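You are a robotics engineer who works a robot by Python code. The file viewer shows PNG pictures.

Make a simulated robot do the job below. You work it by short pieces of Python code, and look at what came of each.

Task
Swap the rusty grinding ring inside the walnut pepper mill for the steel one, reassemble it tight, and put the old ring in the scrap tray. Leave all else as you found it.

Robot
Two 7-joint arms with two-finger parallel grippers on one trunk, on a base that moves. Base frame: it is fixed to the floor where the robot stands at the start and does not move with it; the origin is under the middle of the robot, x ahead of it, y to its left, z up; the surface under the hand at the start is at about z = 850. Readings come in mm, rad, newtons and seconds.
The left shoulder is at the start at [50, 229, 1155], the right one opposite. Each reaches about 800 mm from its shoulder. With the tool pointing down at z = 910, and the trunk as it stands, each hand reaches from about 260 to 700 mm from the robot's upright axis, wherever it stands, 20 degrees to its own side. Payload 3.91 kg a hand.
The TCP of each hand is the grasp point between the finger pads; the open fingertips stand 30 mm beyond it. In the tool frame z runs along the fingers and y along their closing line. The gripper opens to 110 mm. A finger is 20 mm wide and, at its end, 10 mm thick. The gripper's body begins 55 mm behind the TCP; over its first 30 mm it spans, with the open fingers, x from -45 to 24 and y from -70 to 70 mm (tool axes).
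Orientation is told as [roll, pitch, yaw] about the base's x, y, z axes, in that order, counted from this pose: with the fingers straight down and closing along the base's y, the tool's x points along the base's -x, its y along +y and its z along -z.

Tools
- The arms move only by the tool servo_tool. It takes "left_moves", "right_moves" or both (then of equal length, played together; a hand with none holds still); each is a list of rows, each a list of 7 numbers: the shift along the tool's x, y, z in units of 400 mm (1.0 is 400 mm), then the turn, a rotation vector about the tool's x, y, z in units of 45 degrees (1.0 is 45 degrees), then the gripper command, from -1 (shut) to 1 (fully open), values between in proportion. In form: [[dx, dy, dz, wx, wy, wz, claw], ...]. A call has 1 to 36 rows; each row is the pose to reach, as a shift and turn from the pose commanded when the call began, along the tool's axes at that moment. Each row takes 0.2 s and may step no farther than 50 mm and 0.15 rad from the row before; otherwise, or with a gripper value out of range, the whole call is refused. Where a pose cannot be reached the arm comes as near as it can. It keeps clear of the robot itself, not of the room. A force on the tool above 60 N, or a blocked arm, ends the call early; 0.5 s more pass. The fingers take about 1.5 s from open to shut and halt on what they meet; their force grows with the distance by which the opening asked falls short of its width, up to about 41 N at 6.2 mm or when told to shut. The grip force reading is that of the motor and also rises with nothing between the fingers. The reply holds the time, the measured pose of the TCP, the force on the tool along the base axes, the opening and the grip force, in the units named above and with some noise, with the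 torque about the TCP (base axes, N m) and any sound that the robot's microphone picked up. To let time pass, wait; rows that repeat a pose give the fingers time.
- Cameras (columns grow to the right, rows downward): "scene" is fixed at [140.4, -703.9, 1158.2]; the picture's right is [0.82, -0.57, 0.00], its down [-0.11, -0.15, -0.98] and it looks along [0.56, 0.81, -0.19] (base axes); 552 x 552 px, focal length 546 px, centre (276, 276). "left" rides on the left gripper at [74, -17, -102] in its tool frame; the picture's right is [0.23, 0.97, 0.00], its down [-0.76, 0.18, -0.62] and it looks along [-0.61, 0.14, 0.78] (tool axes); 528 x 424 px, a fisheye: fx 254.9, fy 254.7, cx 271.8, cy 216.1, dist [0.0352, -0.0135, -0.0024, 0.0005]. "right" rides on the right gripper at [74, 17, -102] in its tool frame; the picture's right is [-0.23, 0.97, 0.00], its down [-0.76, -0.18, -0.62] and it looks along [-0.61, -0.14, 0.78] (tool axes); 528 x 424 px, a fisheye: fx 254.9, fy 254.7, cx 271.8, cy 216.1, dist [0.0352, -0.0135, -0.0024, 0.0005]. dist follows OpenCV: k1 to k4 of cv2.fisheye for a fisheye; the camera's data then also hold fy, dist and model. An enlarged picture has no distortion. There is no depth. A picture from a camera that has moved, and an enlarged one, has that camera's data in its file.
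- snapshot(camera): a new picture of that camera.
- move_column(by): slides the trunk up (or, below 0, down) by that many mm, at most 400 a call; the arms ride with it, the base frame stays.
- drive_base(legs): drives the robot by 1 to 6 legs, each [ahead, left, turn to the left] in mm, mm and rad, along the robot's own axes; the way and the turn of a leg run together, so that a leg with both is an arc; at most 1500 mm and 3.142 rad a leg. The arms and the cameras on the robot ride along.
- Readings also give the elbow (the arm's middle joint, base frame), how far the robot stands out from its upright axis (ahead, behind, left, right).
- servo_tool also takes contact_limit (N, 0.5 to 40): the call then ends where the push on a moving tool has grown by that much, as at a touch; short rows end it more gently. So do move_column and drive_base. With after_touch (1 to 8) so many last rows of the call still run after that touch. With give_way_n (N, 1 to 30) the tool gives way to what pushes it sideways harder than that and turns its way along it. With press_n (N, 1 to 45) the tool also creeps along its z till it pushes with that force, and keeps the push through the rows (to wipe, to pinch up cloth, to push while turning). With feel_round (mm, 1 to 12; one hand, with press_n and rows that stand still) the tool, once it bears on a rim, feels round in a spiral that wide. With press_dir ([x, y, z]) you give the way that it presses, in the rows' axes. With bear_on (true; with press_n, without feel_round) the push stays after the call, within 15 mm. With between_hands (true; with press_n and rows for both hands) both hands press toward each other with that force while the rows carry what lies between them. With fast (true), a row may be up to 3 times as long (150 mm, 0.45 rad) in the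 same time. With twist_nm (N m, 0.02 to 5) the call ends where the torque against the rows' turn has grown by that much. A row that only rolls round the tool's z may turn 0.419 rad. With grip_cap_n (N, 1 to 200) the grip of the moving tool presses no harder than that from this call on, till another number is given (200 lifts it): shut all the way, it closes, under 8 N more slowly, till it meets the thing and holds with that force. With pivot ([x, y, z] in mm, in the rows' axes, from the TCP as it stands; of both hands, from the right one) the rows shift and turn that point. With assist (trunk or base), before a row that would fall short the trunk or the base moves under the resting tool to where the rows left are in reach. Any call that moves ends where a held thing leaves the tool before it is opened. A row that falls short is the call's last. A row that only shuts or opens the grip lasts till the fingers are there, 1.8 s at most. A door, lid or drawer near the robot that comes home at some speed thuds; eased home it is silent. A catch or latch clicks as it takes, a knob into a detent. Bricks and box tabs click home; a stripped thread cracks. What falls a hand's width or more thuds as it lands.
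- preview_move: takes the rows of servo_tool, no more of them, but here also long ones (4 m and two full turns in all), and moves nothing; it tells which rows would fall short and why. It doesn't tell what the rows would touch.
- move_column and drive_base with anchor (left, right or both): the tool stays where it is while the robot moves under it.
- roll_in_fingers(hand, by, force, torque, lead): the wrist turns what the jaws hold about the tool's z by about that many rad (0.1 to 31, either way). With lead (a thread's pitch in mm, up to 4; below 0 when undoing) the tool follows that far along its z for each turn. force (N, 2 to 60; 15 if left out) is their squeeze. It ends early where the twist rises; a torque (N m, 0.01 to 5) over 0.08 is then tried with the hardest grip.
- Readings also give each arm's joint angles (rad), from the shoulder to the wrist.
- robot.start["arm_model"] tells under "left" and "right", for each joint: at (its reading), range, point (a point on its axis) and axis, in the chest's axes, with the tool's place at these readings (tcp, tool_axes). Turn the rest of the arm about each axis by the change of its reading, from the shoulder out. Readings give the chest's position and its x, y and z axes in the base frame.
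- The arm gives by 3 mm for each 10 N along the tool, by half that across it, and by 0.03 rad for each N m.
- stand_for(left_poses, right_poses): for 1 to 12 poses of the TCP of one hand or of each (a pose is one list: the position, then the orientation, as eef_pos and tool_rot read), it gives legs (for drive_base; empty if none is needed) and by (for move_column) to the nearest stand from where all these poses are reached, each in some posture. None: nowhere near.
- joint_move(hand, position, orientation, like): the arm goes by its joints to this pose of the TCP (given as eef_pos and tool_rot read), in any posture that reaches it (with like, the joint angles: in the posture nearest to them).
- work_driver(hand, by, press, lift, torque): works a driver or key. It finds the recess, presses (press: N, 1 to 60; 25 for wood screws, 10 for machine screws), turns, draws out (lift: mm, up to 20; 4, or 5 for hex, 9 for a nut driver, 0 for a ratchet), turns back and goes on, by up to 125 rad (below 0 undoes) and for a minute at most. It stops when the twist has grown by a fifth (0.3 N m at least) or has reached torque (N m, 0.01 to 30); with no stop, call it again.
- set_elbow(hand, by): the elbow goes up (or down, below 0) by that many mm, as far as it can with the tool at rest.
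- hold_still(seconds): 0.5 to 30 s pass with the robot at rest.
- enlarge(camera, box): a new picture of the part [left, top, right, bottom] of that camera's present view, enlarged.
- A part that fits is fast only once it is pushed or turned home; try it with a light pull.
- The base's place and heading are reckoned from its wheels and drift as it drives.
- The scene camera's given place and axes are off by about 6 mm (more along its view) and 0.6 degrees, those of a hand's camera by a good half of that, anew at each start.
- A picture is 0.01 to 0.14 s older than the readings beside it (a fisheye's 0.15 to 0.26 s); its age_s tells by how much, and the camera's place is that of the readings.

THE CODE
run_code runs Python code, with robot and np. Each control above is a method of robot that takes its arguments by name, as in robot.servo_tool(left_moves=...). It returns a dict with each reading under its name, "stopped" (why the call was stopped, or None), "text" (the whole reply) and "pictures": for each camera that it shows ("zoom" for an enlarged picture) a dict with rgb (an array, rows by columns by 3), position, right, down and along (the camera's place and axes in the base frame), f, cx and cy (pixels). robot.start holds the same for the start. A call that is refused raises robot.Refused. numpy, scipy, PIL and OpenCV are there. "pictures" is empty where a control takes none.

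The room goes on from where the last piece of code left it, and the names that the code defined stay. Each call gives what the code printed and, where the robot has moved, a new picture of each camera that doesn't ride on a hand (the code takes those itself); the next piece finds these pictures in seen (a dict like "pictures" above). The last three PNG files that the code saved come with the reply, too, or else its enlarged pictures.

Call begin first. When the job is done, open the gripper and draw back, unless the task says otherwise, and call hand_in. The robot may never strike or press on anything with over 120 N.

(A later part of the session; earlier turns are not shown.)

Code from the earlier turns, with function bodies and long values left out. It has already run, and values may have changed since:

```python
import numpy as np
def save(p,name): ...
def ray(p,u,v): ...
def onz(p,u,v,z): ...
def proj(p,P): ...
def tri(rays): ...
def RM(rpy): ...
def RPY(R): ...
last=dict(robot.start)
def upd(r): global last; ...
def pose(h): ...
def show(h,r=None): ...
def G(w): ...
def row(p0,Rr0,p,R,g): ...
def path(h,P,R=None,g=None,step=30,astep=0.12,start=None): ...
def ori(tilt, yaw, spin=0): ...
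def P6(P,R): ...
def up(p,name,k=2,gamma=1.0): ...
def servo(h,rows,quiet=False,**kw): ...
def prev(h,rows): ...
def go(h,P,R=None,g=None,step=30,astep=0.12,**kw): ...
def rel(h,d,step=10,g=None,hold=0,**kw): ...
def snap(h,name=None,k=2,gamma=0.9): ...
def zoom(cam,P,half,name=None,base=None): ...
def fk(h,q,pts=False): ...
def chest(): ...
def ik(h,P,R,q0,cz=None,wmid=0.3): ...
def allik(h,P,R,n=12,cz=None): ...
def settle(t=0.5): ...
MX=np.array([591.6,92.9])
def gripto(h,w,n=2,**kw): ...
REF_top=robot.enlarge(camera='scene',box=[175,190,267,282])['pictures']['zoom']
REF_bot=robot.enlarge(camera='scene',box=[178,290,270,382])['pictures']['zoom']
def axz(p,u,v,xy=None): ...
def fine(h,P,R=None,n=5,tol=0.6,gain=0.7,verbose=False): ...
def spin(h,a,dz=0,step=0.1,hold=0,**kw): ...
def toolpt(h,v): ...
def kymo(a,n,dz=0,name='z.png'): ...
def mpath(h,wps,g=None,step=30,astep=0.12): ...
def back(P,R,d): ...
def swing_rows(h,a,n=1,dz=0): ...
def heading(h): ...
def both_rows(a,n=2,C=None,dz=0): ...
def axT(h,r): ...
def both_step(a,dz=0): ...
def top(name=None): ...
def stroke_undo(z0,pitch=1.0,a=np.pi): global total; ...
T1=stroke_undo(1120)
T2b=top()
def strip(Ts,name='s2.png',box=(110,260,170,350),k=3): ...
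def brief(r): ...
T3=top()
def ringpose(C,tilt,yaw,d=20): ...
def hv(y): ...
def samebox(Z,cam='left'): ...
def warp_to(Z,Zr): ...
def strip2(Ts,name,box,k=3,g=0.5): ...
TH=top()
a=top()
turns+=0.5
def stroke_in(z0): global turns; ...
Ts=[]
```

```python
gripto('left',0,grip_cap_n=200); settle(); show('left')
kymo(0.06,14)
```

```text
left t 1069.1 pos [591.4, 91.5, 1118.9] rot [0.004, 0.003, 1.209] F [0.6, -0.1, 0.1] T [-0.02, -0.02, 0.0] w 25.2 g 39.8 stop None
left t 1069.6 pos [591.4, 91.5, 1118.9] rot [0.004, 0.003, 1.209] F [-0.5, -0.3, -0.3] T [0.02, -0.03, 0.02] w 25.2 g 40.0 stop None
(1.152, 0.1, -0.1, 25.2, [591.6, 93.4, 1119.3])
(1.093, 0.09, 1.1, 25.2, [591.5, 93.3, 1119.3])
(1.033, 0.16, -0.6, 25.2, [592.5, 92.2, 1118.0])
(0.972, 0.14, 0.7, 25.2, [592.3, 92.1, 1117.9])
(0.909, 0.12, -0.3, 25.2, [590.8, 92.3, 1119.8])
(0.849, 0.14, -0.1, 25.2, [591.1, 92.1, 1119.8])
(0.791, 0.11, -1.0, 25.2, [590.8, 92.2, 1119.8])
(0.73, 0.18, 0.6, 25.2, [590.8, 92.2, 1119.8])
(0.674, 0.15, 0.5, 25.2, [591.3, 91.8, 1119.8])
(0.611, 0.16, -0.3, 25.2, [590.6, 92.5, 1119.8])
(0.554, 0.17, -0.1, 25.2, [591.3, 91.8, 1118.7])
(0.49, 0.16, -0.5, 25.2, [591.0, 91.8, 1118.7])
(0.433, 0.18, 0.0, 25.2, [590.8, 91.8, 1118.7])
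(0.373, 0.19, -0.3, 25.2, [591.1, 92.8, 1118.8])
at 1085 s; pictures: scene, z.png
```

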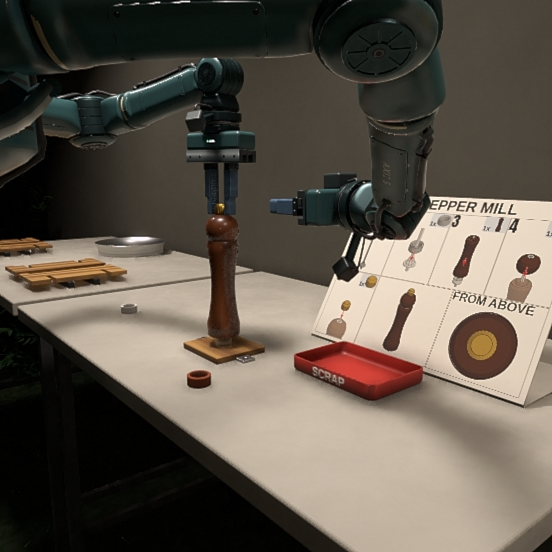

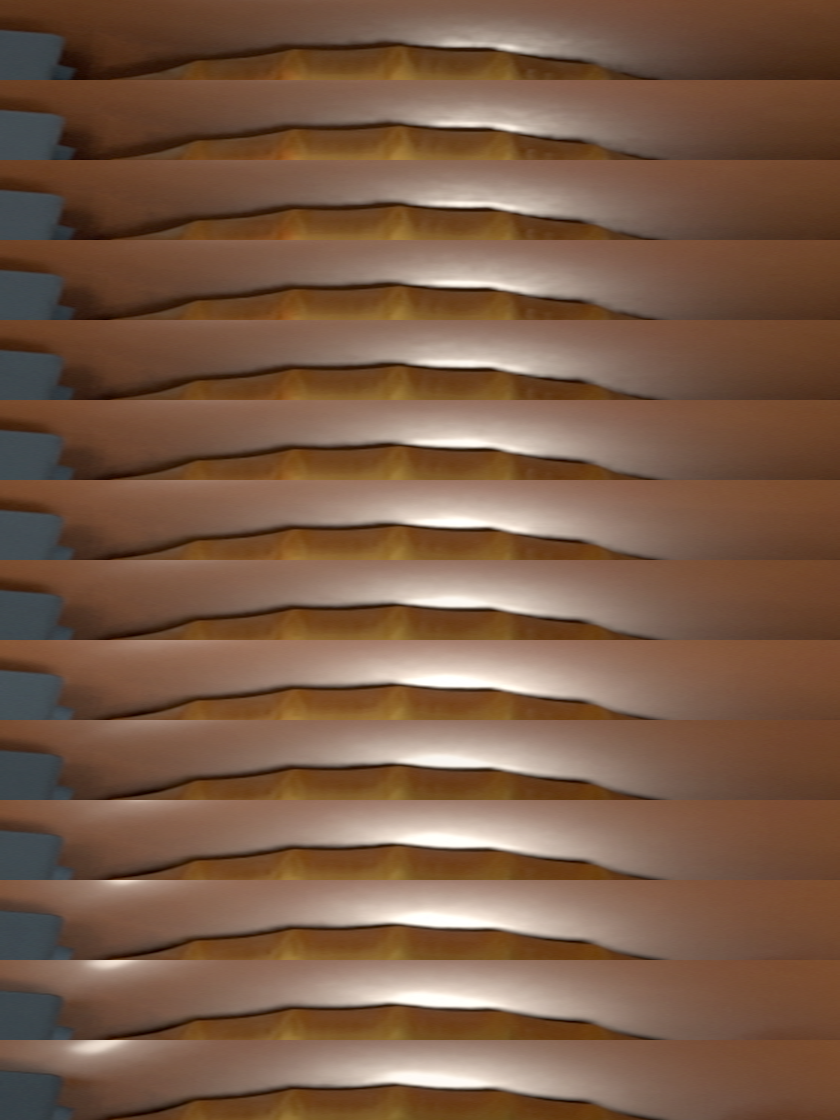

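```python
kymo(0.1,14)
```

```text
(0.271, 0.16, -0.3, 25.2, [591.0, 92.8, 1118.8])
(0.169, 0.18, 0.0, 25.2, [591.2, 92.6, 1118.8])
(0.069, 0.16, -1.0, 25.2, [591.1, 92.7, 1118.8])
(-0.03, 0.18, 0.2, 25.2, [591.4, 92.5, 1117.9])
(-0.126, 0.22, 1.3, 25.2, [590.8, 92.7, 1117.9])
(-0.227, 0.21, 0.5, 25.1, [591.4, 92.5, 1117.9])
(-0.329, 0.15, -0.7, 25.1, [591.5, 92.4, 1117.8])
(-0.427, 0.16, 0.1, 25.1, [591.4, 92.6, 1117.8])
(-0.528, 0.22, 0.3, 24.8, [591.3, 92.4, 1117.7])
(-0.623, 0.24, 0.1, 24.8, [591.2, 92.4, 1117.7])
(-0.724, 0.23, 0.4, 24.8, [591.3, 92.3, 1117.7])
(-0.825, 0.24, -0.5, 24.8, [592.1, 92.5, 1119.0])
(-0.926, 0.26, -0.2, 24.7, [592.0, 92.3, 1119.0])
(-1.023, 0.26, 0.1, 25.0, [592.0, 92.3, 1119.0])
at 1101 s; pictures: scene, z.png
```

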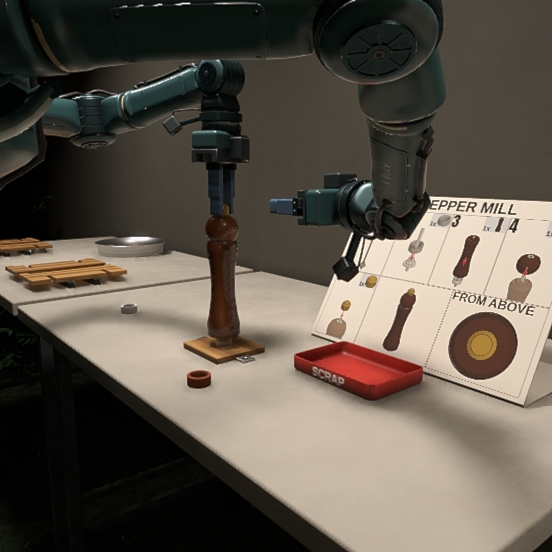

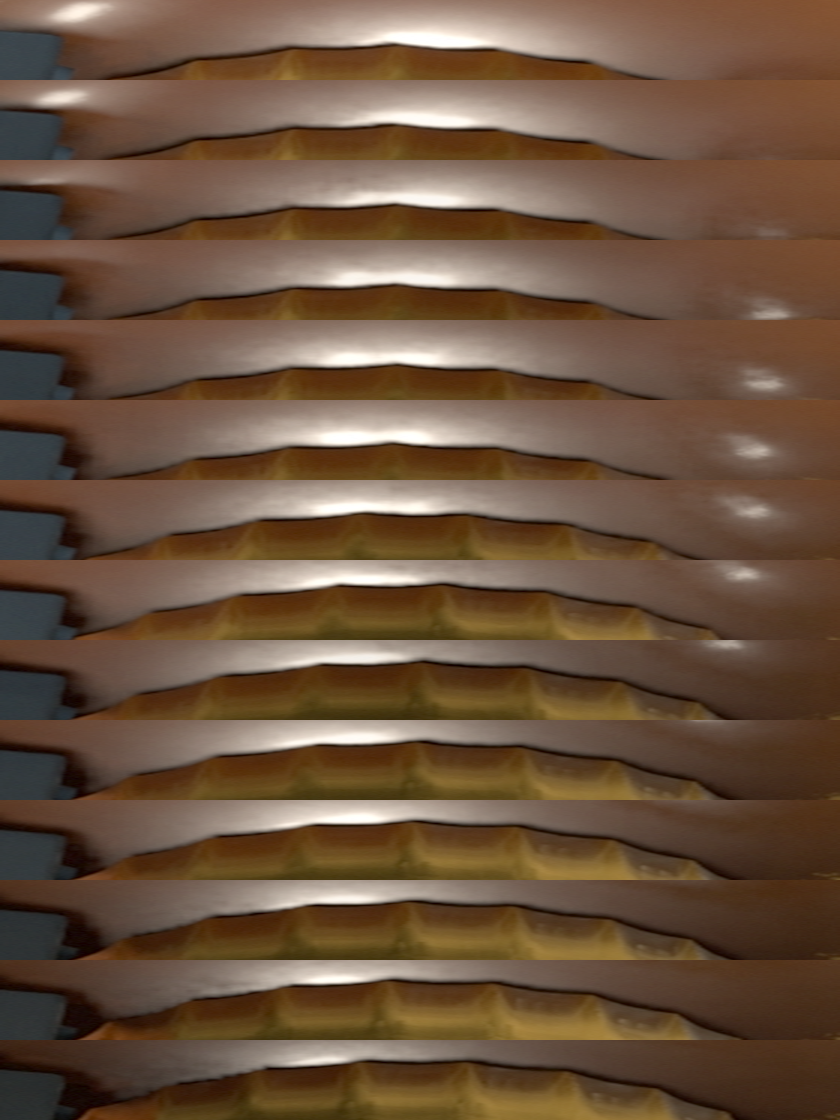

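```python
gripto('left',40)
spin('left',heading('left')*np.pi/180-np.radians(55),step=0.35,quiet=True)
fine('left',[591.3,93.0,1120],ori(0,55),n=2,tol=1.0)
def ref_now(name='s2.png'):
    a=robot.enlarge(camera='scene',box=[175,190,267,282])['pictures']['zoom']
    strip([REF_top,a],name=name,box=(65,335,165,390),k=4)
    def edge(Z,c0,c1,r0,r1):
        v=np.asarray(Z['rgb']).astype(float)[r0:r1,c0:c1]; 
        s=(v[...,0]-v[...,2]).mean(1)/(v.sum(2).mean(1)/3); 
        return s
    return a
a=ref_now()
for nm,Z in (('ref',REF_top),('now',a)):
    v=np.asarray(Z['rgb']).astype(float)
    print(nm,'nut top rows 78..92',np.round(v[78:93,262:292,0].mean(1)).astype(int))
    print(nm,'joint rows 300..320',np.round(v[302:320,262:292,0].mean(1)).astype(int))
```

```text
left t 1102.3 pos [592.0, 93.8, 1118.4] rot [-0.006, 0.005, -1.031] F [0.0, -0.5, -0.4] T [0.01, 0.04, 0.0] w 39.7 g 0.1 stop None
left t 1106.6 pos [590.8, 94.1, 1119.5] rot [-0.006, 0.0, 0.961] F [-0.3, 0.5, -0.4] T [0.01, 0.01, 0.0] w 39.7 g 0.1 stop None
ref nut top rows 78..92 [ 73  73  74  68  50  47  46  62 136 188 185 177 174 169 171]
ref joint rows 300..320 [40 31 25 22 18 14 10  8  7  6 11 34 40 41 40 40 40 41]
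now nut top rows 78..92 [ 73  73  74  75  59  42  41  40  72 157 165 160 160 157 162]
now joint rows 300..320 [49 44 36 32 26 23 20 17 16 14 23 45 58 56 55 54 54 53]
at 1107 s; pictures: scene, s2.png
```

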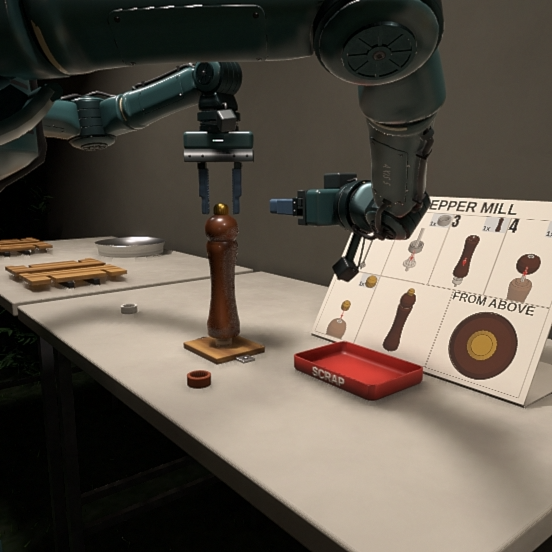

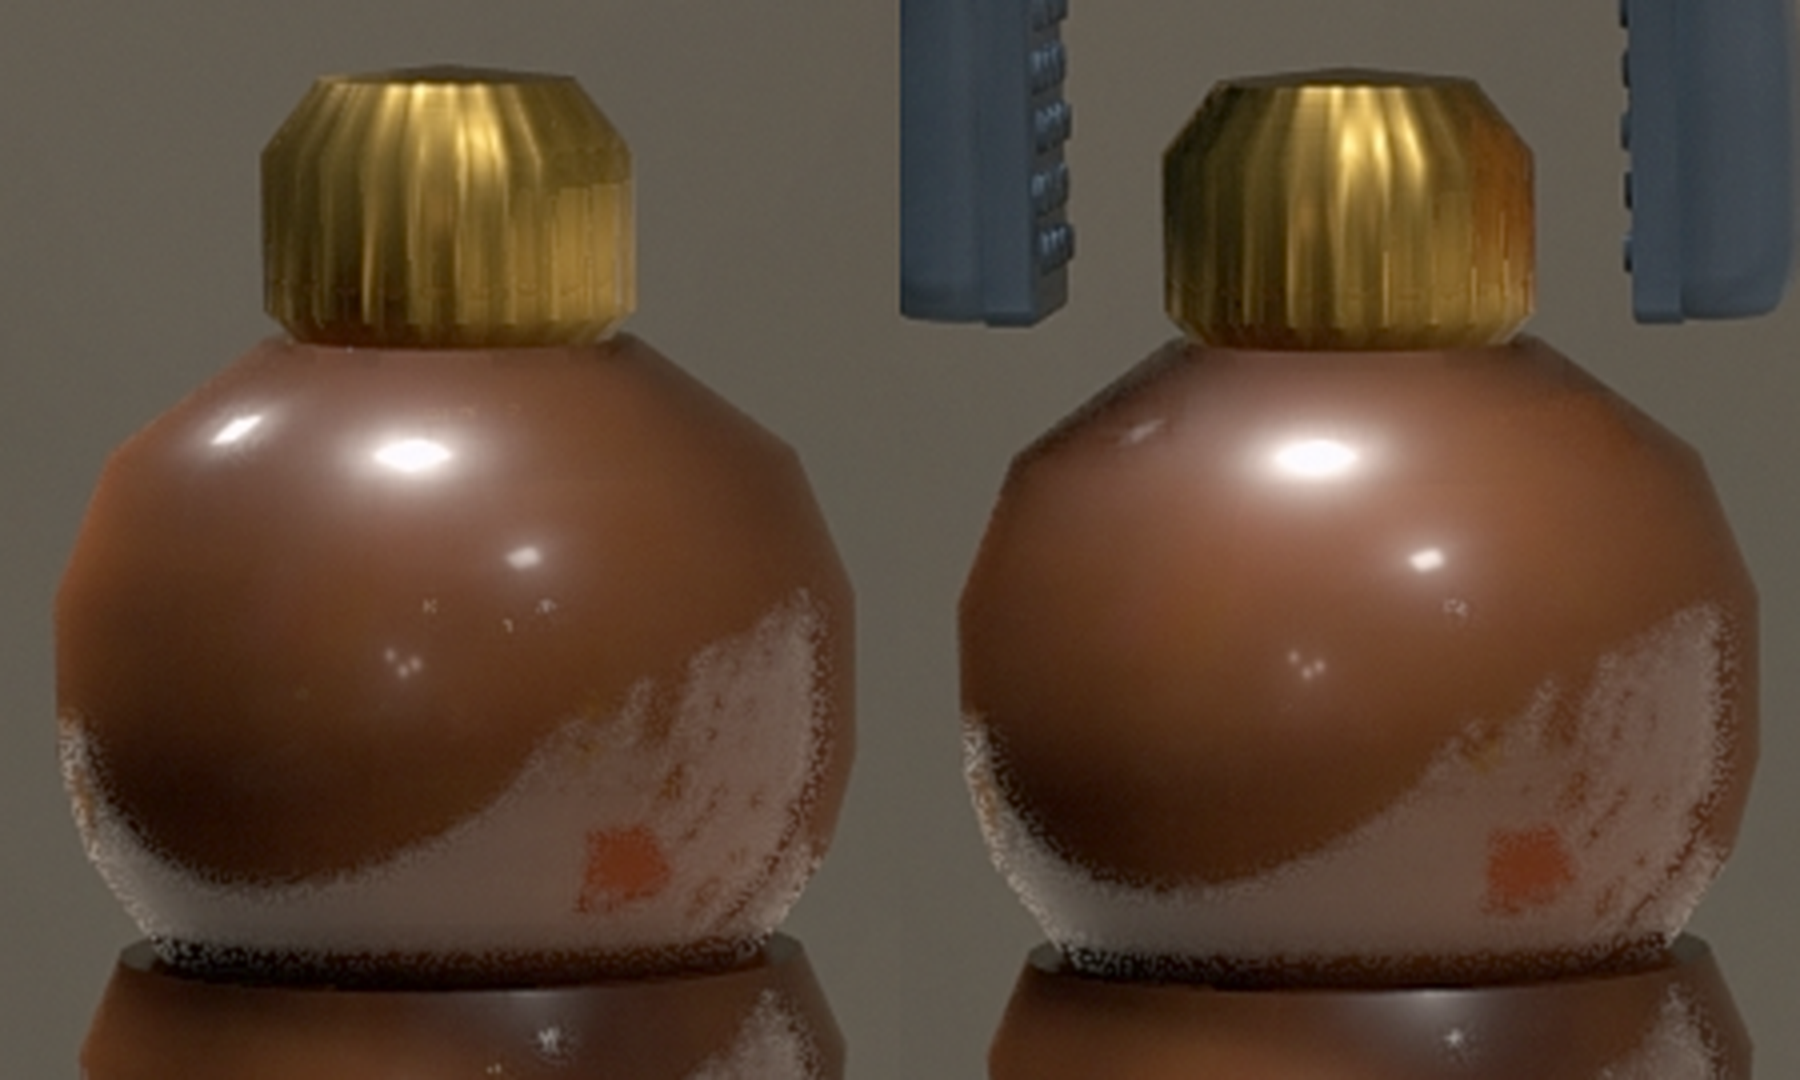

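```python
print([k for k in last.keys() if not k.startswith(('left_','right_'))])
now=top()
def prof(Z,r0,r1,c0,c1):
    v=np.asarray(Z['rgb']).astype(float); return np.round(v[r0:r1,c0:c1,0].mean(1)).astype(int)
RT=warp_to(REF_top,now)
for nm,Z in (('ref',RT),('T1',T1),('T2b',T2b),('now',now)):
    print(nm,'nut',prof(Z,134,150,268,286))
for nm,Z in (('ref',RT),('T1',T1),('T2b',T2b),('T3',T3),('TH',TH),('now',now)):
    print(nm,'joint',prof(Z,366,378,268,292),'head shoulder',prof(Z,228,240,199,202))
b=robot.enlarge(camera='scene',box=[178,290,270,382])['pictures']['zoom']; strip([REF_bot,b],name='s3.png',box=(150,380,150,400),k=3)
```

```text
['stopped', 'text', 'time', 'trunk travel left (down, up)', 'robot x, y, heading', 'stands out', 'chest position', 'chest axes', 'pictures', 'arm_model', "right joints allow a turn about the tool's z of", 'left hand out of reach, approached as far as the arm can', "left joints allow a turn about the tool's z of", 'stopped in row 17 (left hand)', 'fingers rolled', 'strokes', 'stopped in row 20 (left hand)', 'stopped in row 14 (left hand)', 'stopped in row 22 (left hand)', 'stopped in row 34 (right hand)', 'stopped in row 8 (left hand)', 'stopped in row 11 (left hand)', 'stopped in row 16 (left hand)', 'stopped in row 4 (left hand)']
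ref nut [ 72  73  73  73  73  73  75  63  47  46  44  65 149 208 203 194]
T1 nut [73 73 73 73 74 73 49 40 40 40 48 71 81 86 98 96]
T2b nut [ 73  73  73  74  63  42  41  41  46  76 103 100 105 109 123 128]
now nut [ 72  73  73  73  73  73  74  74  50  43  44  42  74 162 173 165]
ref joint [19 15 11  9  7  6 12 36 41 42 41 41] head shoulder [72 73 76 82 88 92 95 93 92 90 87 85]
T1 joint [23 19 16 13 10 11 18 34 66 63 62 61] head shoulder [73 73 72 73 72 65 46 31 29 26 24 26]
T2b joint [19 16 12 10  8  6 23 64 67 65 64 63] head shoulder [71 72 73 69 46 36 26 22 22 23 19 19]
T3 joint [19 15 12 10  8  6 23 65 68 64 64 63] head shoulder [72 72 74 80 84 89 92 92 92 93 92 91]
TH joint [22 19 14 12 10  7 23 64 65 63 62 61] head shoulder [72 73 76 82 90 94 95 95 97 96 95 93]
now joint [28 25 20 18 15 13 23 47 62 59 58 57] head shoulder [72 72 71 72 71 62 46 35 34 32 36 40]
at 1107 s; pictures: s3.png
```

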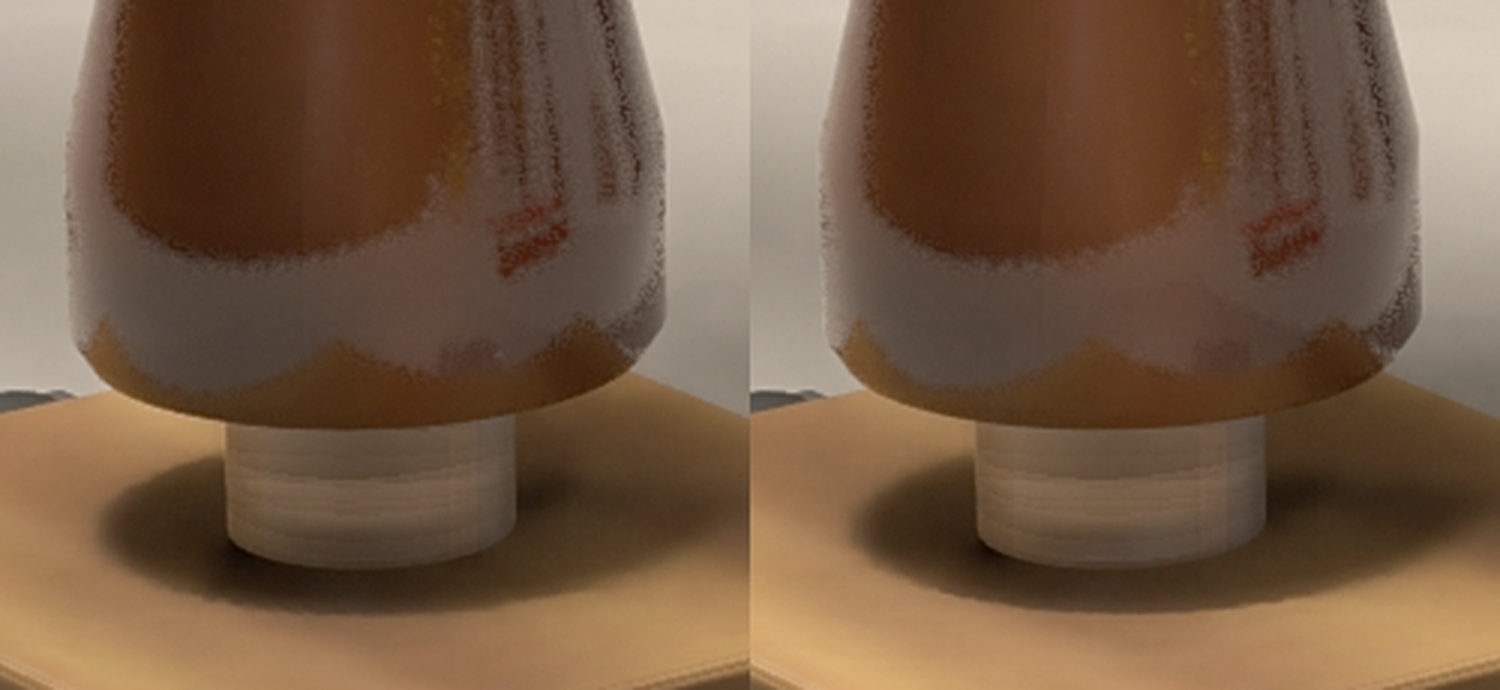

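```python
gripto('left',36)
spin('left',np.radians(heading('left')+2),step=0.3,quiet=True)
fine('left',[591.4,93.0,1119.8],ori(0,-2),n=3,tol=0.8)
Rs=ori(88,88); Pn=back([591.4,93.0,1098.8],Rs,10)
rows=mpath('right',[(back(Pn,Rs,90),Rs)],g=G(50),step=15); print(prev('right',rows)); servo('right',rows)
fine('right',back(Pn,Rs,75),Rs,n=3,tol=0.8)
zoom('right',[*MX,1100],60,'r.png')
go('right',Pn,Rs,step=4,contact_limit=3)
fine('right',Pn,Rs,n=3,tol=0.8)
zoom('left',[*MX,1097],70,'l.png')
print(robot.preview_move(**both_rows(np.radians(38),8))['text'])
```

```text
left t 1107.1 pos [590.8, 94.1, 1119.5] rot [-0.004, 0.0, 0.961] F [-0.2, -1.2, 0.2] T [0.0, -0.03, -0.03] w 35.7 g 0.0 stop None
left t 1112.0 pos [591.5, 93.7, 1121.8] rot [0.004, -0.001, -0.028] F [-0.3, -0.2, -0.4] T [-0.03, 0.01, 0.0] w 35.7 g 0.1 stop None
every row is in reach
right t 1113.8 pos [589.1, -7.3, 1102.1] rot [-0.06, -1.533, 1.598] F [0.0, 0.2, -0.5] T [0.0, 0.01, 0.01] w 50.6 g 0.0 stop None
right t 1117.6 pos [587.6, 8.6, 1102.3] rot [-0.061, -1.533, 1.599] F [-0.7, 0.8, 0.5] T [0.0, 0.0, -0.03] w 50.6 g 0.0 stop None
right t 1121.8 pos [591.7, 83.7, 1100.7] rot [-0.06, -1.533, 1.597] F [-0.3, 1.2, -0.6] T [-0.01, 0.0, 0.02] w 50.6 g 0.1 stop None
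right t 1125.6 pos [590.9, 83.1, 1098.8] rot [-0.037, -1.539, 1.576] F [-0.9, -0.8, 1.5] T [0.0, -0.03, 0.0] w 50.6 g 0.0 stop None
every row is in reach
at 1126 s; pictures: scene, r.png, l.png
```

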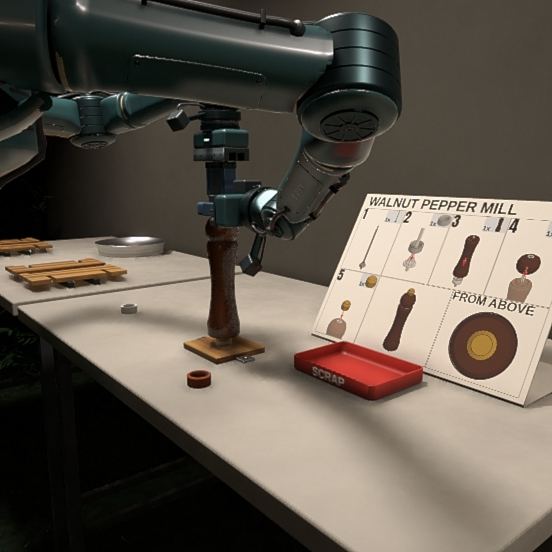

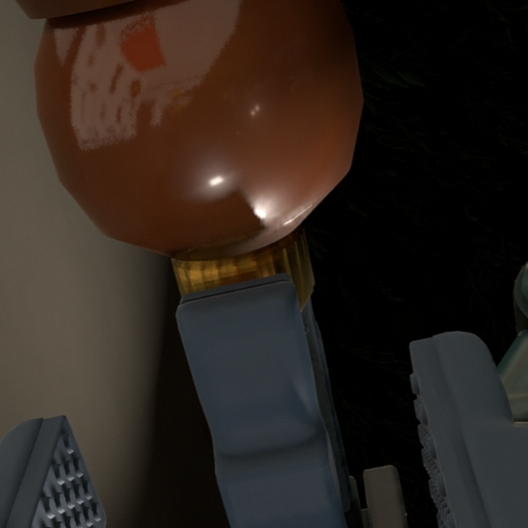

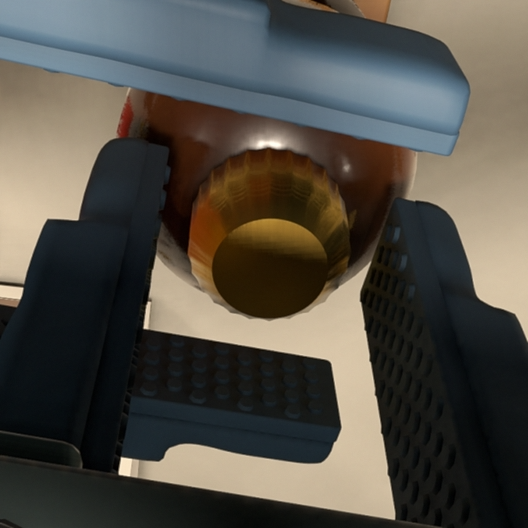

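```python
NC=np.array([591.4,93.0])
def setup_both(hd=120):
    r=upd(robot.servo_tool(**both_rows(np.radians(hd-heading('right')),10),contact_limit=6)); print(brief(r))
    Rs=ori(88,hd)
    fine('right',back([*NC,1099],Rs,10),Rs,n=3,tol=0.8)
    fine('left',[*NC,1119.8],ori(0,hd-90),n=3,tol=0.8)
    gripto('left',0,grip_cap_n=200,quiet=True)
    gripto('right',32,quiet=True); gripto('right',0,grip_cap_n=8,quiet=True); gripto('right',0,grip_cap_n=200,quiet=True); settle(); show('left'); show('right')
setup_both(120)
zoom('left',[*MX,1097],70,'l0.png')
hist=[]
for i in range(18):
    t,r=both_step(-0.04); hist.append(t)
    if np.linalg.norm(r['left_mean force'])>12 or np.mean(hist[-2:])>0.45: break
zoom('left',[*MX,1097],70,'l.png');
```

```text
[]
right t 1131.6 pos [595.8, 85.1, 1098.3] rot [-0.014, -1.539, 2.104] F [0.1, 0.3, -0.2] T [0.02, 0.04, -0.03] w 50.6 g 0.0 stop None
left t 1135.0 pos [590.6, 93.4, 1119.4] rot [-0.002, 0.004, 0.527] F [-0.1, 0.4, -0.7] T [-0.04, 0.0, 0.02] w 35.7 g 0.0 stop None
left t 1139.3 pos [590.7, 93.5, 1119.4] rot [-0.002, 0.002, 0.529] F [1.5, 0.2, -0.3] T [0.0, -0.01, 0.01] w 25.1 g 41.0 stop None
right t 1139.3 pos [595.5, 84.9, 1098.3] rot [-0.015, -1.54, 2.108] F [-1.1, 0.4, 0.7] T [0.0, -0.05, -0.01] w 24.9 g 38.6 stop None
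117.8 28.0 T 0.13 -0.08 sum 0.05 [3.1, -0.98, -0.07] [-3.39, -0.58, 0.56] 25.1 24.9 [591.7, 93.6, 1119.9] []
115.2 25.4 T 0.12 0.07 sum 0.19 [0.18, -0.52, -0.33] [-1.61, 1.62, 0.48] 25.1 24.9 [591.7, 92.7, 1119.9] []
113.2 23.5 T 0.08 0.08 sum 0.16 [0.11, -1.08, -0.2] [-0.97, 1.86, 0.29] 25.1 24.9 [591.6, 92.8, 1119.9] []
111.0 21.3 T 0.15 0.15 sum 0.29 [1.08, -0.25, 0.28] [-2.53, -0.22, -0.15] 25.1 24.9 [591.9, 92.9, 1119.9] []
108.7 18.8 T 0.14 0.10 sum 0.24 [0.72, -1.06, -0.36] [-1.42, 1.25, 0.08] 25.1 24.9 [591.7, 92.9, 1119.9] []
106.2 16.4 T 0.13 0.13 sum 0.26 [-0.51, -1.09, 0.05] [-1.59, 1.67, 0.21] 25.1 24.9 [591.8, 92.8, 1119.9] []
104.2 14.5 T 0.14 0.13 sum 0.27 [1.05, -0.28, -0.05] [-2.48, 0.13, 0.34] 25.1 24.9 [592.1, 92.9, 1119.9] []
101.6 12.0 T 0.17 0.12 sum 0.29 [0.66, -1.16, -0.22] [-1.69, 0.97, -0.35] 25.1 24.9 [592.1, 93.0, 1119.9] []
99.5 9.7 T 0.10 0.14 sum 0.24 [-0.99, -0.64, 0.26] [0.36, 0.36, 0.02] 25.1 24.9 [591.6, 92.9, 1119.8] []
97.3 7.4 T 0.17 0.11 sum 0.28 [-1.0, -2.44, 2.74] [-1.07, 1.14, -2.18] 25.1 24.9 [591.9, 94.6, 1119.4] []
94.9 5.2 T 0.22 0.11 sum 0.33 [0.42, -2.6, 2.5] [-2.09, 1.02, -4.14] 25.1 24.9 [591.5, 94.4, 1119.4] []
92.6 3.1 T 0.17 0.15 sum 0.32 [0.9, -3.14, 1.09] [-2.67, 0.96, -0.18] 25.1 24.9 [591.5, 94.4, 1119.4] []
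90.3 0.5 T 0.29 0.01 sum 0.30 [0.96, -1.73, 0.28] [-2.62, 0.65, 0.13] 25.1 24.9 [592.0, 94.5, 1119.5] []
87.9 -1.7 T 0.19 0.09 sum 0.27 [0.11, -1.43, 0.64] [-1.48, 0.93, 0.14] 25.1 24.9 [591.8, 94.3, 1119.5] []
85.8 -3.9 T 0.26 0.06 sum 0.32 [-0.25, -0.77, 0.13] [-1.5, 1.49, 0.26] 25.1 24.9 [592.1, 94.3, 1119.5] []
83.4 -6.1 T 0.22 0.14 sum 0.36 [1.06, -2.33, 0.17] [-2.19, 1.82, -1.08] 25.1 24.9 [591.8, 94.4, 1119.6] []
81.2 -8.3 T 0.21 0.10 sum 0.31 [-0.44, -0.99, 2.63] [-1.19, 1.42, 0.04] 25.1 24.9 [591.9, 94.3, 1119.6] []
78.7 -11.0 T 0.28 0.09 sum 0.37 [-0.19, -2.73, 0.51] [-1.1, 2.06, -0.53] 25.1 24.9 [592.0, 94.4, 1119.6] []
at 1163 s; pictures: scene, l0.png, l.png
```

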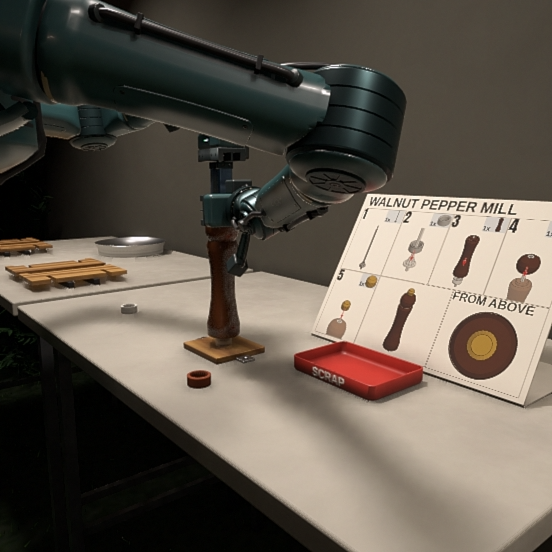

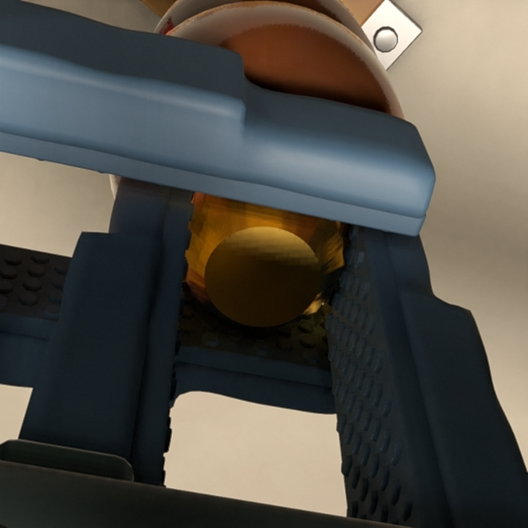

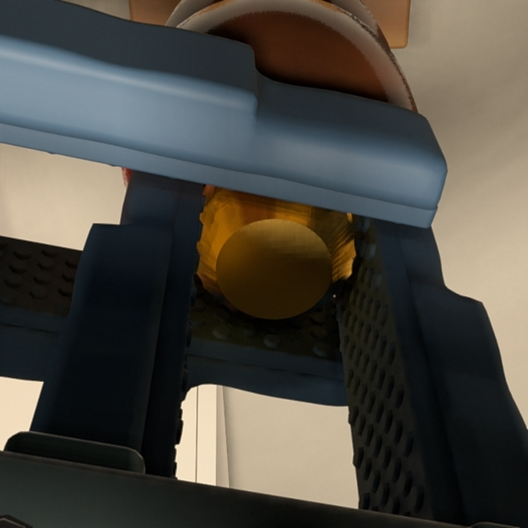

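```python
gripto('right',50,quiet=True); gripto('left',36,quiet=True)
setup_both(120)
hist=[]
for i in range(18):
    t,r=both_step(-0.04); hist.append(t)
    if np.linalg.norm(r['left_mean force'])>12 or (len(hist)>3 and np.mean(hist[-3:])>0.44) or (len(hist)>6 and np.mean(hist[-2:])<0.15): break
zoom('left',[*MX,1097],70,'l.png');
```

```text
[]
right t 1168.0 pos [596.0, 84.1, 1098.7] rot [0.017, -1.539, 2.079] F [0.3, -0.8, 0.6] T [0.01, -0.03, 0.02] w 49.9 g 0.1 stop None
left t 1171.3 pos [592.6, 94.1, 1118.8] rot [0.0, 0.003, 0.516] F [0.2, 0.5, 0.3] T [0.03, -0.02, 0.03] w 36.0 g 0.1 stop None
left t 1175.3 pos [592.1, 93.7, 1118.7] rot [-0.002, -0.001, 0.514] F [-1.8, -1.0, 0.2] T [-0.07, 0.0, 0.0] w 24.8 g 40.9 stop None
right t 1175.3 pos [595.7, 83.8, 1098.7] rot [0.012, -1.535, 2.081] F [2.4, 2.3, 0.5] T [0.0, -0.01, -0.04] w 24.8 g 40.2 stop None
117.4 27.2 T -0.02 0.06 sum 0.04 [-1.37, -1.02, 0.34] [1.47, 0.88, 0.19] 24.8 24.8 [590.5, 92.9, 1118.8] []
115.4 25.3 T 0.11 -0.05 sum 0.06 [-0.72, -0.59, -0.14] [0.79, 0.74, 0.21] 24.8 24.8 [590.5, 93.0, 1118.8] []
113.1 23.0 T 0.03 0.08 sum 0.11 [-0.78, -0.5, 0.22] [2.28, 0.9, -0.09] 24.8 24.8 [590.6, 93.0, 1118.8] []
110.8 20.8 T 0.10 0.12 sum 0.22 [-1.46, -1.74, 0.16] [2.7, 1.51, -0.32] 24.8 24.8 [590.9, 93.2, 1118.8] []
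108.7 18.6 T 0.10 0.16 sum 0.26 [-1.19, -0.48, 0.02] [2.64, 0.98, -0.02] 24.8 24.8 [590.8, 93.0, 1118.8] []
106.6 16.3 T 0.16 0.19 sum 0.35 [-1.39, -0.08, 0.43] [3.18, 0.97, 0.29] 24.8 24.8 [590.8, 93.0, 1118.8] []
104.3 14.1 T 0.14 0.16 sum 0.30 [-1.09, -0.37, -0.4] [2.71, 0.67, 2.4] 24.8 24.8 [590.9, 93.0, 1118.8] []
101.9 11.7 T 0.09 0.25 sum 0.34 [-0.93, 0.01, -0.22] [3.0, -0.41, 2.73] 24.8 24.8 [591.1, 93.3, 1120.0] []
99.5 9.5 T 0.14 0.24 sum 0.38 [-2.05, 0.45, -0.25] [3.83, -0.05, 0.19] 24.8 24.8 [591.2, 93.2, 1120.0] []
97.2 7.1 T 0.12 0.20 sum 0.32 [-2.58, -1.34, -2.16] [4.17, -0.23, 2.15] 24.8 24.8 [591.2, 93.3, 1120.0] []
95.0 4.8 T 0.12 0.19 sum 0.31 [-1.53, -0.25, -0.04] [2.83, 1.1, 1.02] 24.8 24.8 [591.3, 93.1, 1120.0] []
92.7 2.5 T 0.22 0.21 sum 0.43 [-1.5, -0.42, -0.38] [2.81, -0.14, 0.42] 24.8 24.8 [591.4, 93.0, 1120.0] []
90.7 0.4 T 0.18 0.17 sum 0.35 [-1.11, -0.16, -0.14] [2.47, -0.02, 2.59] 24.8 24.8 [591.3, 93.0, 1120.0] []
88.4 -1.9 T 0.17 0.21 sum 0.38 [-0.83, -0.51, -0.12] [2.78, 0.12, 0.49] 24.7 24.8 [591.3, 93.0, 1120.0] []
86.1 -4.4 T 0.16 0.22 sum 0.38 [-2.15, -0.74, 0.17] [3.65, 1.66, 0.51] 24.7 24.7 [591.2, 92.9, 1120.0] []
83.7 -6.8 T 0.21 0.18 sum 0.39 [-1.78, -0.6, -0.03] [2.79, -0.18, 0.56] 24.7 24.7 [591.3, 92.9, 1120.0] []
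81.2 -8.8 T 0.15 0.21 sum 0.36 [-1.18, -0.13, -0.21] [3.52, -1.09, 1.31] 24.7 24.7 [591.2, 92.9, 1120.0] []
79.3 -11.1 T 0.22 0.18 sum 0.40 [-0.49, -0.79, -0.15] [1.25, 0.7, 1.18] 24.7 24.7 [591.4, 92.8, 1120.0] []
at 1199 s; pictures: scene, l.png
```

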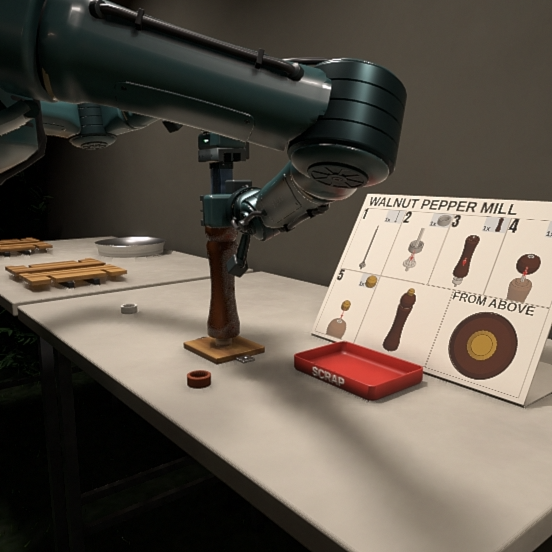

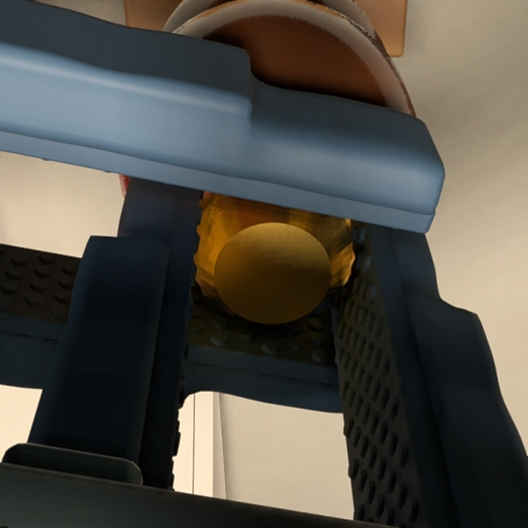

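```python
gripto('right',50,quiet=True); gripto('left',36,quiet=True)
setup_both(120)
hist=[]
for i in range(18):
    t,r=both_step(-0.04); hist.append(t)
    if np.linalg.norm(r['left_mean force'])>12 or (len(hist)>3 and np.mean(hist[-3:])>0.455) or (len(hist)>8 and np.mean(hist[-2:])<0.2): break
zoom('left',[*MX,1097],70,'l.png');
```

```text
[]
right t 1206.7 pos [596.4, 83.5, 1097.7] rot [0.122, -1.534, 1.972] F [0.3, -0.2, -0.6] T [0.0, -0.01, -0.04] w 49.8 g 0.1 stop None
left t 1209.9 pos [592.1, 93.5, 1119.1] rot [0.005, 0.0, 0.526] F [0.2, -0.5, -0.9] T [-0.01, -0.04, 0.0] w 35.7 g 0.1 stop None
left t 1214.0 pos [593.2, 94.1, 1117.9] rot [-0.002, 0.001, 0.528] F [3.2, 1.9, -0.2] T [-0.07, -0.03, 0.11] w 25.0 g 40.8 stop None
right t 1214.0 pos [596.2, 83.7, 1097.8] rot [0.158, -1.536, 1.941] F [-3.2, -1.6, 1.5] T [-0.02, 0.01, 0.04] w 24.7 g 38.1 stop None
117.8 27.9 T 0.16 -0.00 sum 0.16 [2.0, -0.07, 2.3] [-2.79, 0.46, -0.06] 25.0 24.7 [592.8, 94.0, 1117.8] []
115.6 25.6 T 0.16 0.05 sum 0.21 [1.28, 0.7, 3.11] [-2.63, -0.58, 0.36] 25.0 24.7 [592.7, 94.6, 1117.8] []
113.5 23.4 T 0.15 0.14 sum 0.29 [0.76, 0.71, 2.67] [-2.4, -0.56, -0.08] 25.0 24.7 [592.6, 94.5, 1117.8] []
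111.2 21.2 T 0.11 0.12 sum 0.23 [-0.17, -0.06, -0.01] [-0.89, 1.79, 0.1] 25.0 24.7 [592.3, 93.3, 1120.1] []
108.9 18.9 T 0.13 0.16 sum 0.29 [0.11, -0.1, -0.28] [-1.69, 1.71, -0.02] 25.0 24.7 [592.3, 93.3, 1120.1] []
106.6 16.7 T 0.12 0.19 sum 0.31 [-1.92, -0.03, -0.1] [0.57, 1.42, 0.08] 25.0 24.7 [592.5, 93.0, 1120.1] []
104.1 14.4 T 0.27 0.06 sum 0.33 [-0.1, -0.47, 0.16] [-1.2, 1.62, 0.22] 25.0 24.7 [592.4, 93.3, 1120.1] []
102.2 12.1 T 0.23 0.08 sum 0.31 [-0.07, -1.09, 0.15] [-1.88, 2.2, -0.01] 25.0 24.7 [592.7, 93.3, 1120.1] []
99.8 9.8 T 0.17 0.17 sum 0.34 [0.03, -0.94, -0.23] [-2.51, 2.08, -0.38] 25.0 24.7 [593.1, 94.4, 1120.3] []
97.5 7.6 T 0.19 0.12 sum 0.31 [1.39, 0.85, -3.38] [-3.05, 0.45, -0.09] 25.0 24.7 [592.9, 94.1, 1120.4] []
95.0 5.3 T 0.20 0.15 sum 0.35 [1.08, 1.68, -0.8] [-2.88, -0.29, -0.46] 25.0 24.7 [591.5, 91.7, 1119.8] []
92.8 2.9 T 0.24 0.17 sum 0.41 [0.14, 2.19, -0.91] [-1.34, -1.42, 0.06] 25.0 24.7 [592.4, 92.7, 1120.4] []
90.4 0.4 T 0.24 0.06 sum 0.30 [1.24, 1.55, -1.02] [-2.9, 0.14, 0.21] 25.0 24.7 [592.3, 92.6, 1120.4] []
88.2 -1.8 T 0.19 0.11 sum 0.30 [-0.07, -0.34, -1.43] [-1.44, 1.61, -0.11] 25.0 24.7 [592.3, 93.1, 1120.4] []
85.9 -4.0 T 0.18 0.21 sum 0.39 [-0.56, 0.04, -1.1] [-0.78, 0.83, 0.56] 25.0 24.7 [592.6, 93.0, 1120.3] []
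83.5 -6.2 T 0.22 0.15 sum 0.37 [-2.47, 2.4, -1.04] [0.83, -0.72, -0.28] 25.0 24.7 [592.8, 92.5, 1120.3] []
81.8 -8.3 T 0.24 0.25 sum 0.49 [-1.31, 2.05, -0.58] [-1.0, 0.12, -1.35] 25.0 24.7 [592.8, 92.4, 1120.3] []
79.1 -10.8 T 0.30 0.21 sum 0.51 [0.55, 1.16, -0.73] [-3.3, 1.45, -2.73] 25.0 24.7 [592.5, 92.4, 1120.4] []
at 1239 s; pictures: scene, l.png
```

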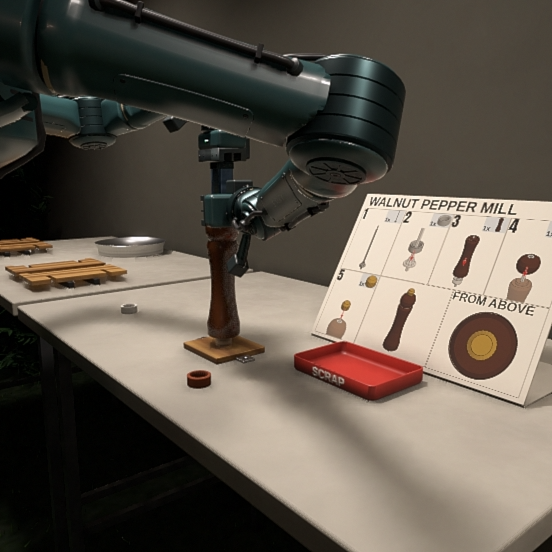

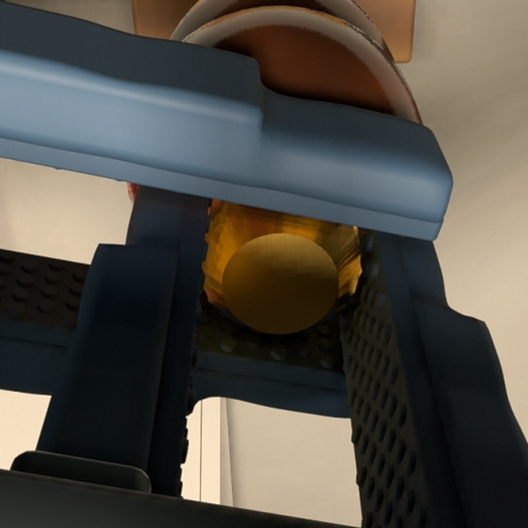

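```python
gripto('right',50); gripto('left',38)
p,R=pose('right')
go('right',back(p,R,110)+[0,0,5],R,step=10,contact_limit=5)
go('right',[650,-70,1110],ori(88,85),step=20)
spin('left',np.radians(heading('left')-55),step=0.3,quiet=True)
fine('left',[591.4,93.0,1120],ori(0,55),n=3,tol=0.9)
a=ref_now(); now=top(); print(prof(now,134,150,268,286),prof(now,366,378,268,292))
b=robot.enlarge(camera='scene',box=[178,290,270,382])['pictures']['zoom']; strip([REF_bot,b],name='s3.png',box=(150,380,150,400),k=3)
print([k for k in last.keys() if not k.startswith(('left_','right_','stopped in'))])
```

```text
right t 1240.8 pos [589.7, 82.0, 1098.6] rot [0.225, -1.539, 1.147] F [-0.3, 0.5, -0.8] T [0.01, -0.02, -0.01] w 49.7 g 0.0 stop None
left t 1242.1 pos [592.1, 92.6, 1120.4] rot [0.0, 0.0, -0.201] F [0.5, 0.4, -0.5] T [0.0, 0.01, 0.0] w 37.7 g 0.2 stop None
right t 1247.0 pos [569.2, -24.4, 1106.4] rot [0.105, -1.539, 1.272] F [0.4, -0.1, 0.5] T [0.04, -0.01, 0.01] w 49.7 g 0.0 stop None
right t 1248.3 pos [647.1, -71.6, 1109.6] rot [0.193, -1.536, 1.29] F [-0.8, 0.8, 0.6] T [0.03, -0.01, -0.01] w 49.7 g 0.1 stop None
left t 1253.0 pos [591.8, 93.7, 1121.6] rot [-0.007, 0.002, 0.96] F [0.2, 0.1, -0.7] T [-0.03, 0.0, 0.03] w 37.7 g 0.0 stop None
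[ 73  73  73  73  73  73  74  74  63  45  45  44  58 134 204 192] [30 26 22 18 15 12 16 35 60 57 54 53]
['stopped', 'text', 'time', 'trunk travel left (down, up)', 'robot x, y, heading', 'stands out', 'chest position', 'chest axes', 'pictures', 'arm_model', "right joints allow a turn about the tool's z of", 'left hand out of reach, approached as far as the arm can', "left joints allow a turn about the tool's z of", 'fingers rolled', 'strokes']
at 1253 s; pictures: scene, s2.png, s3.png
```

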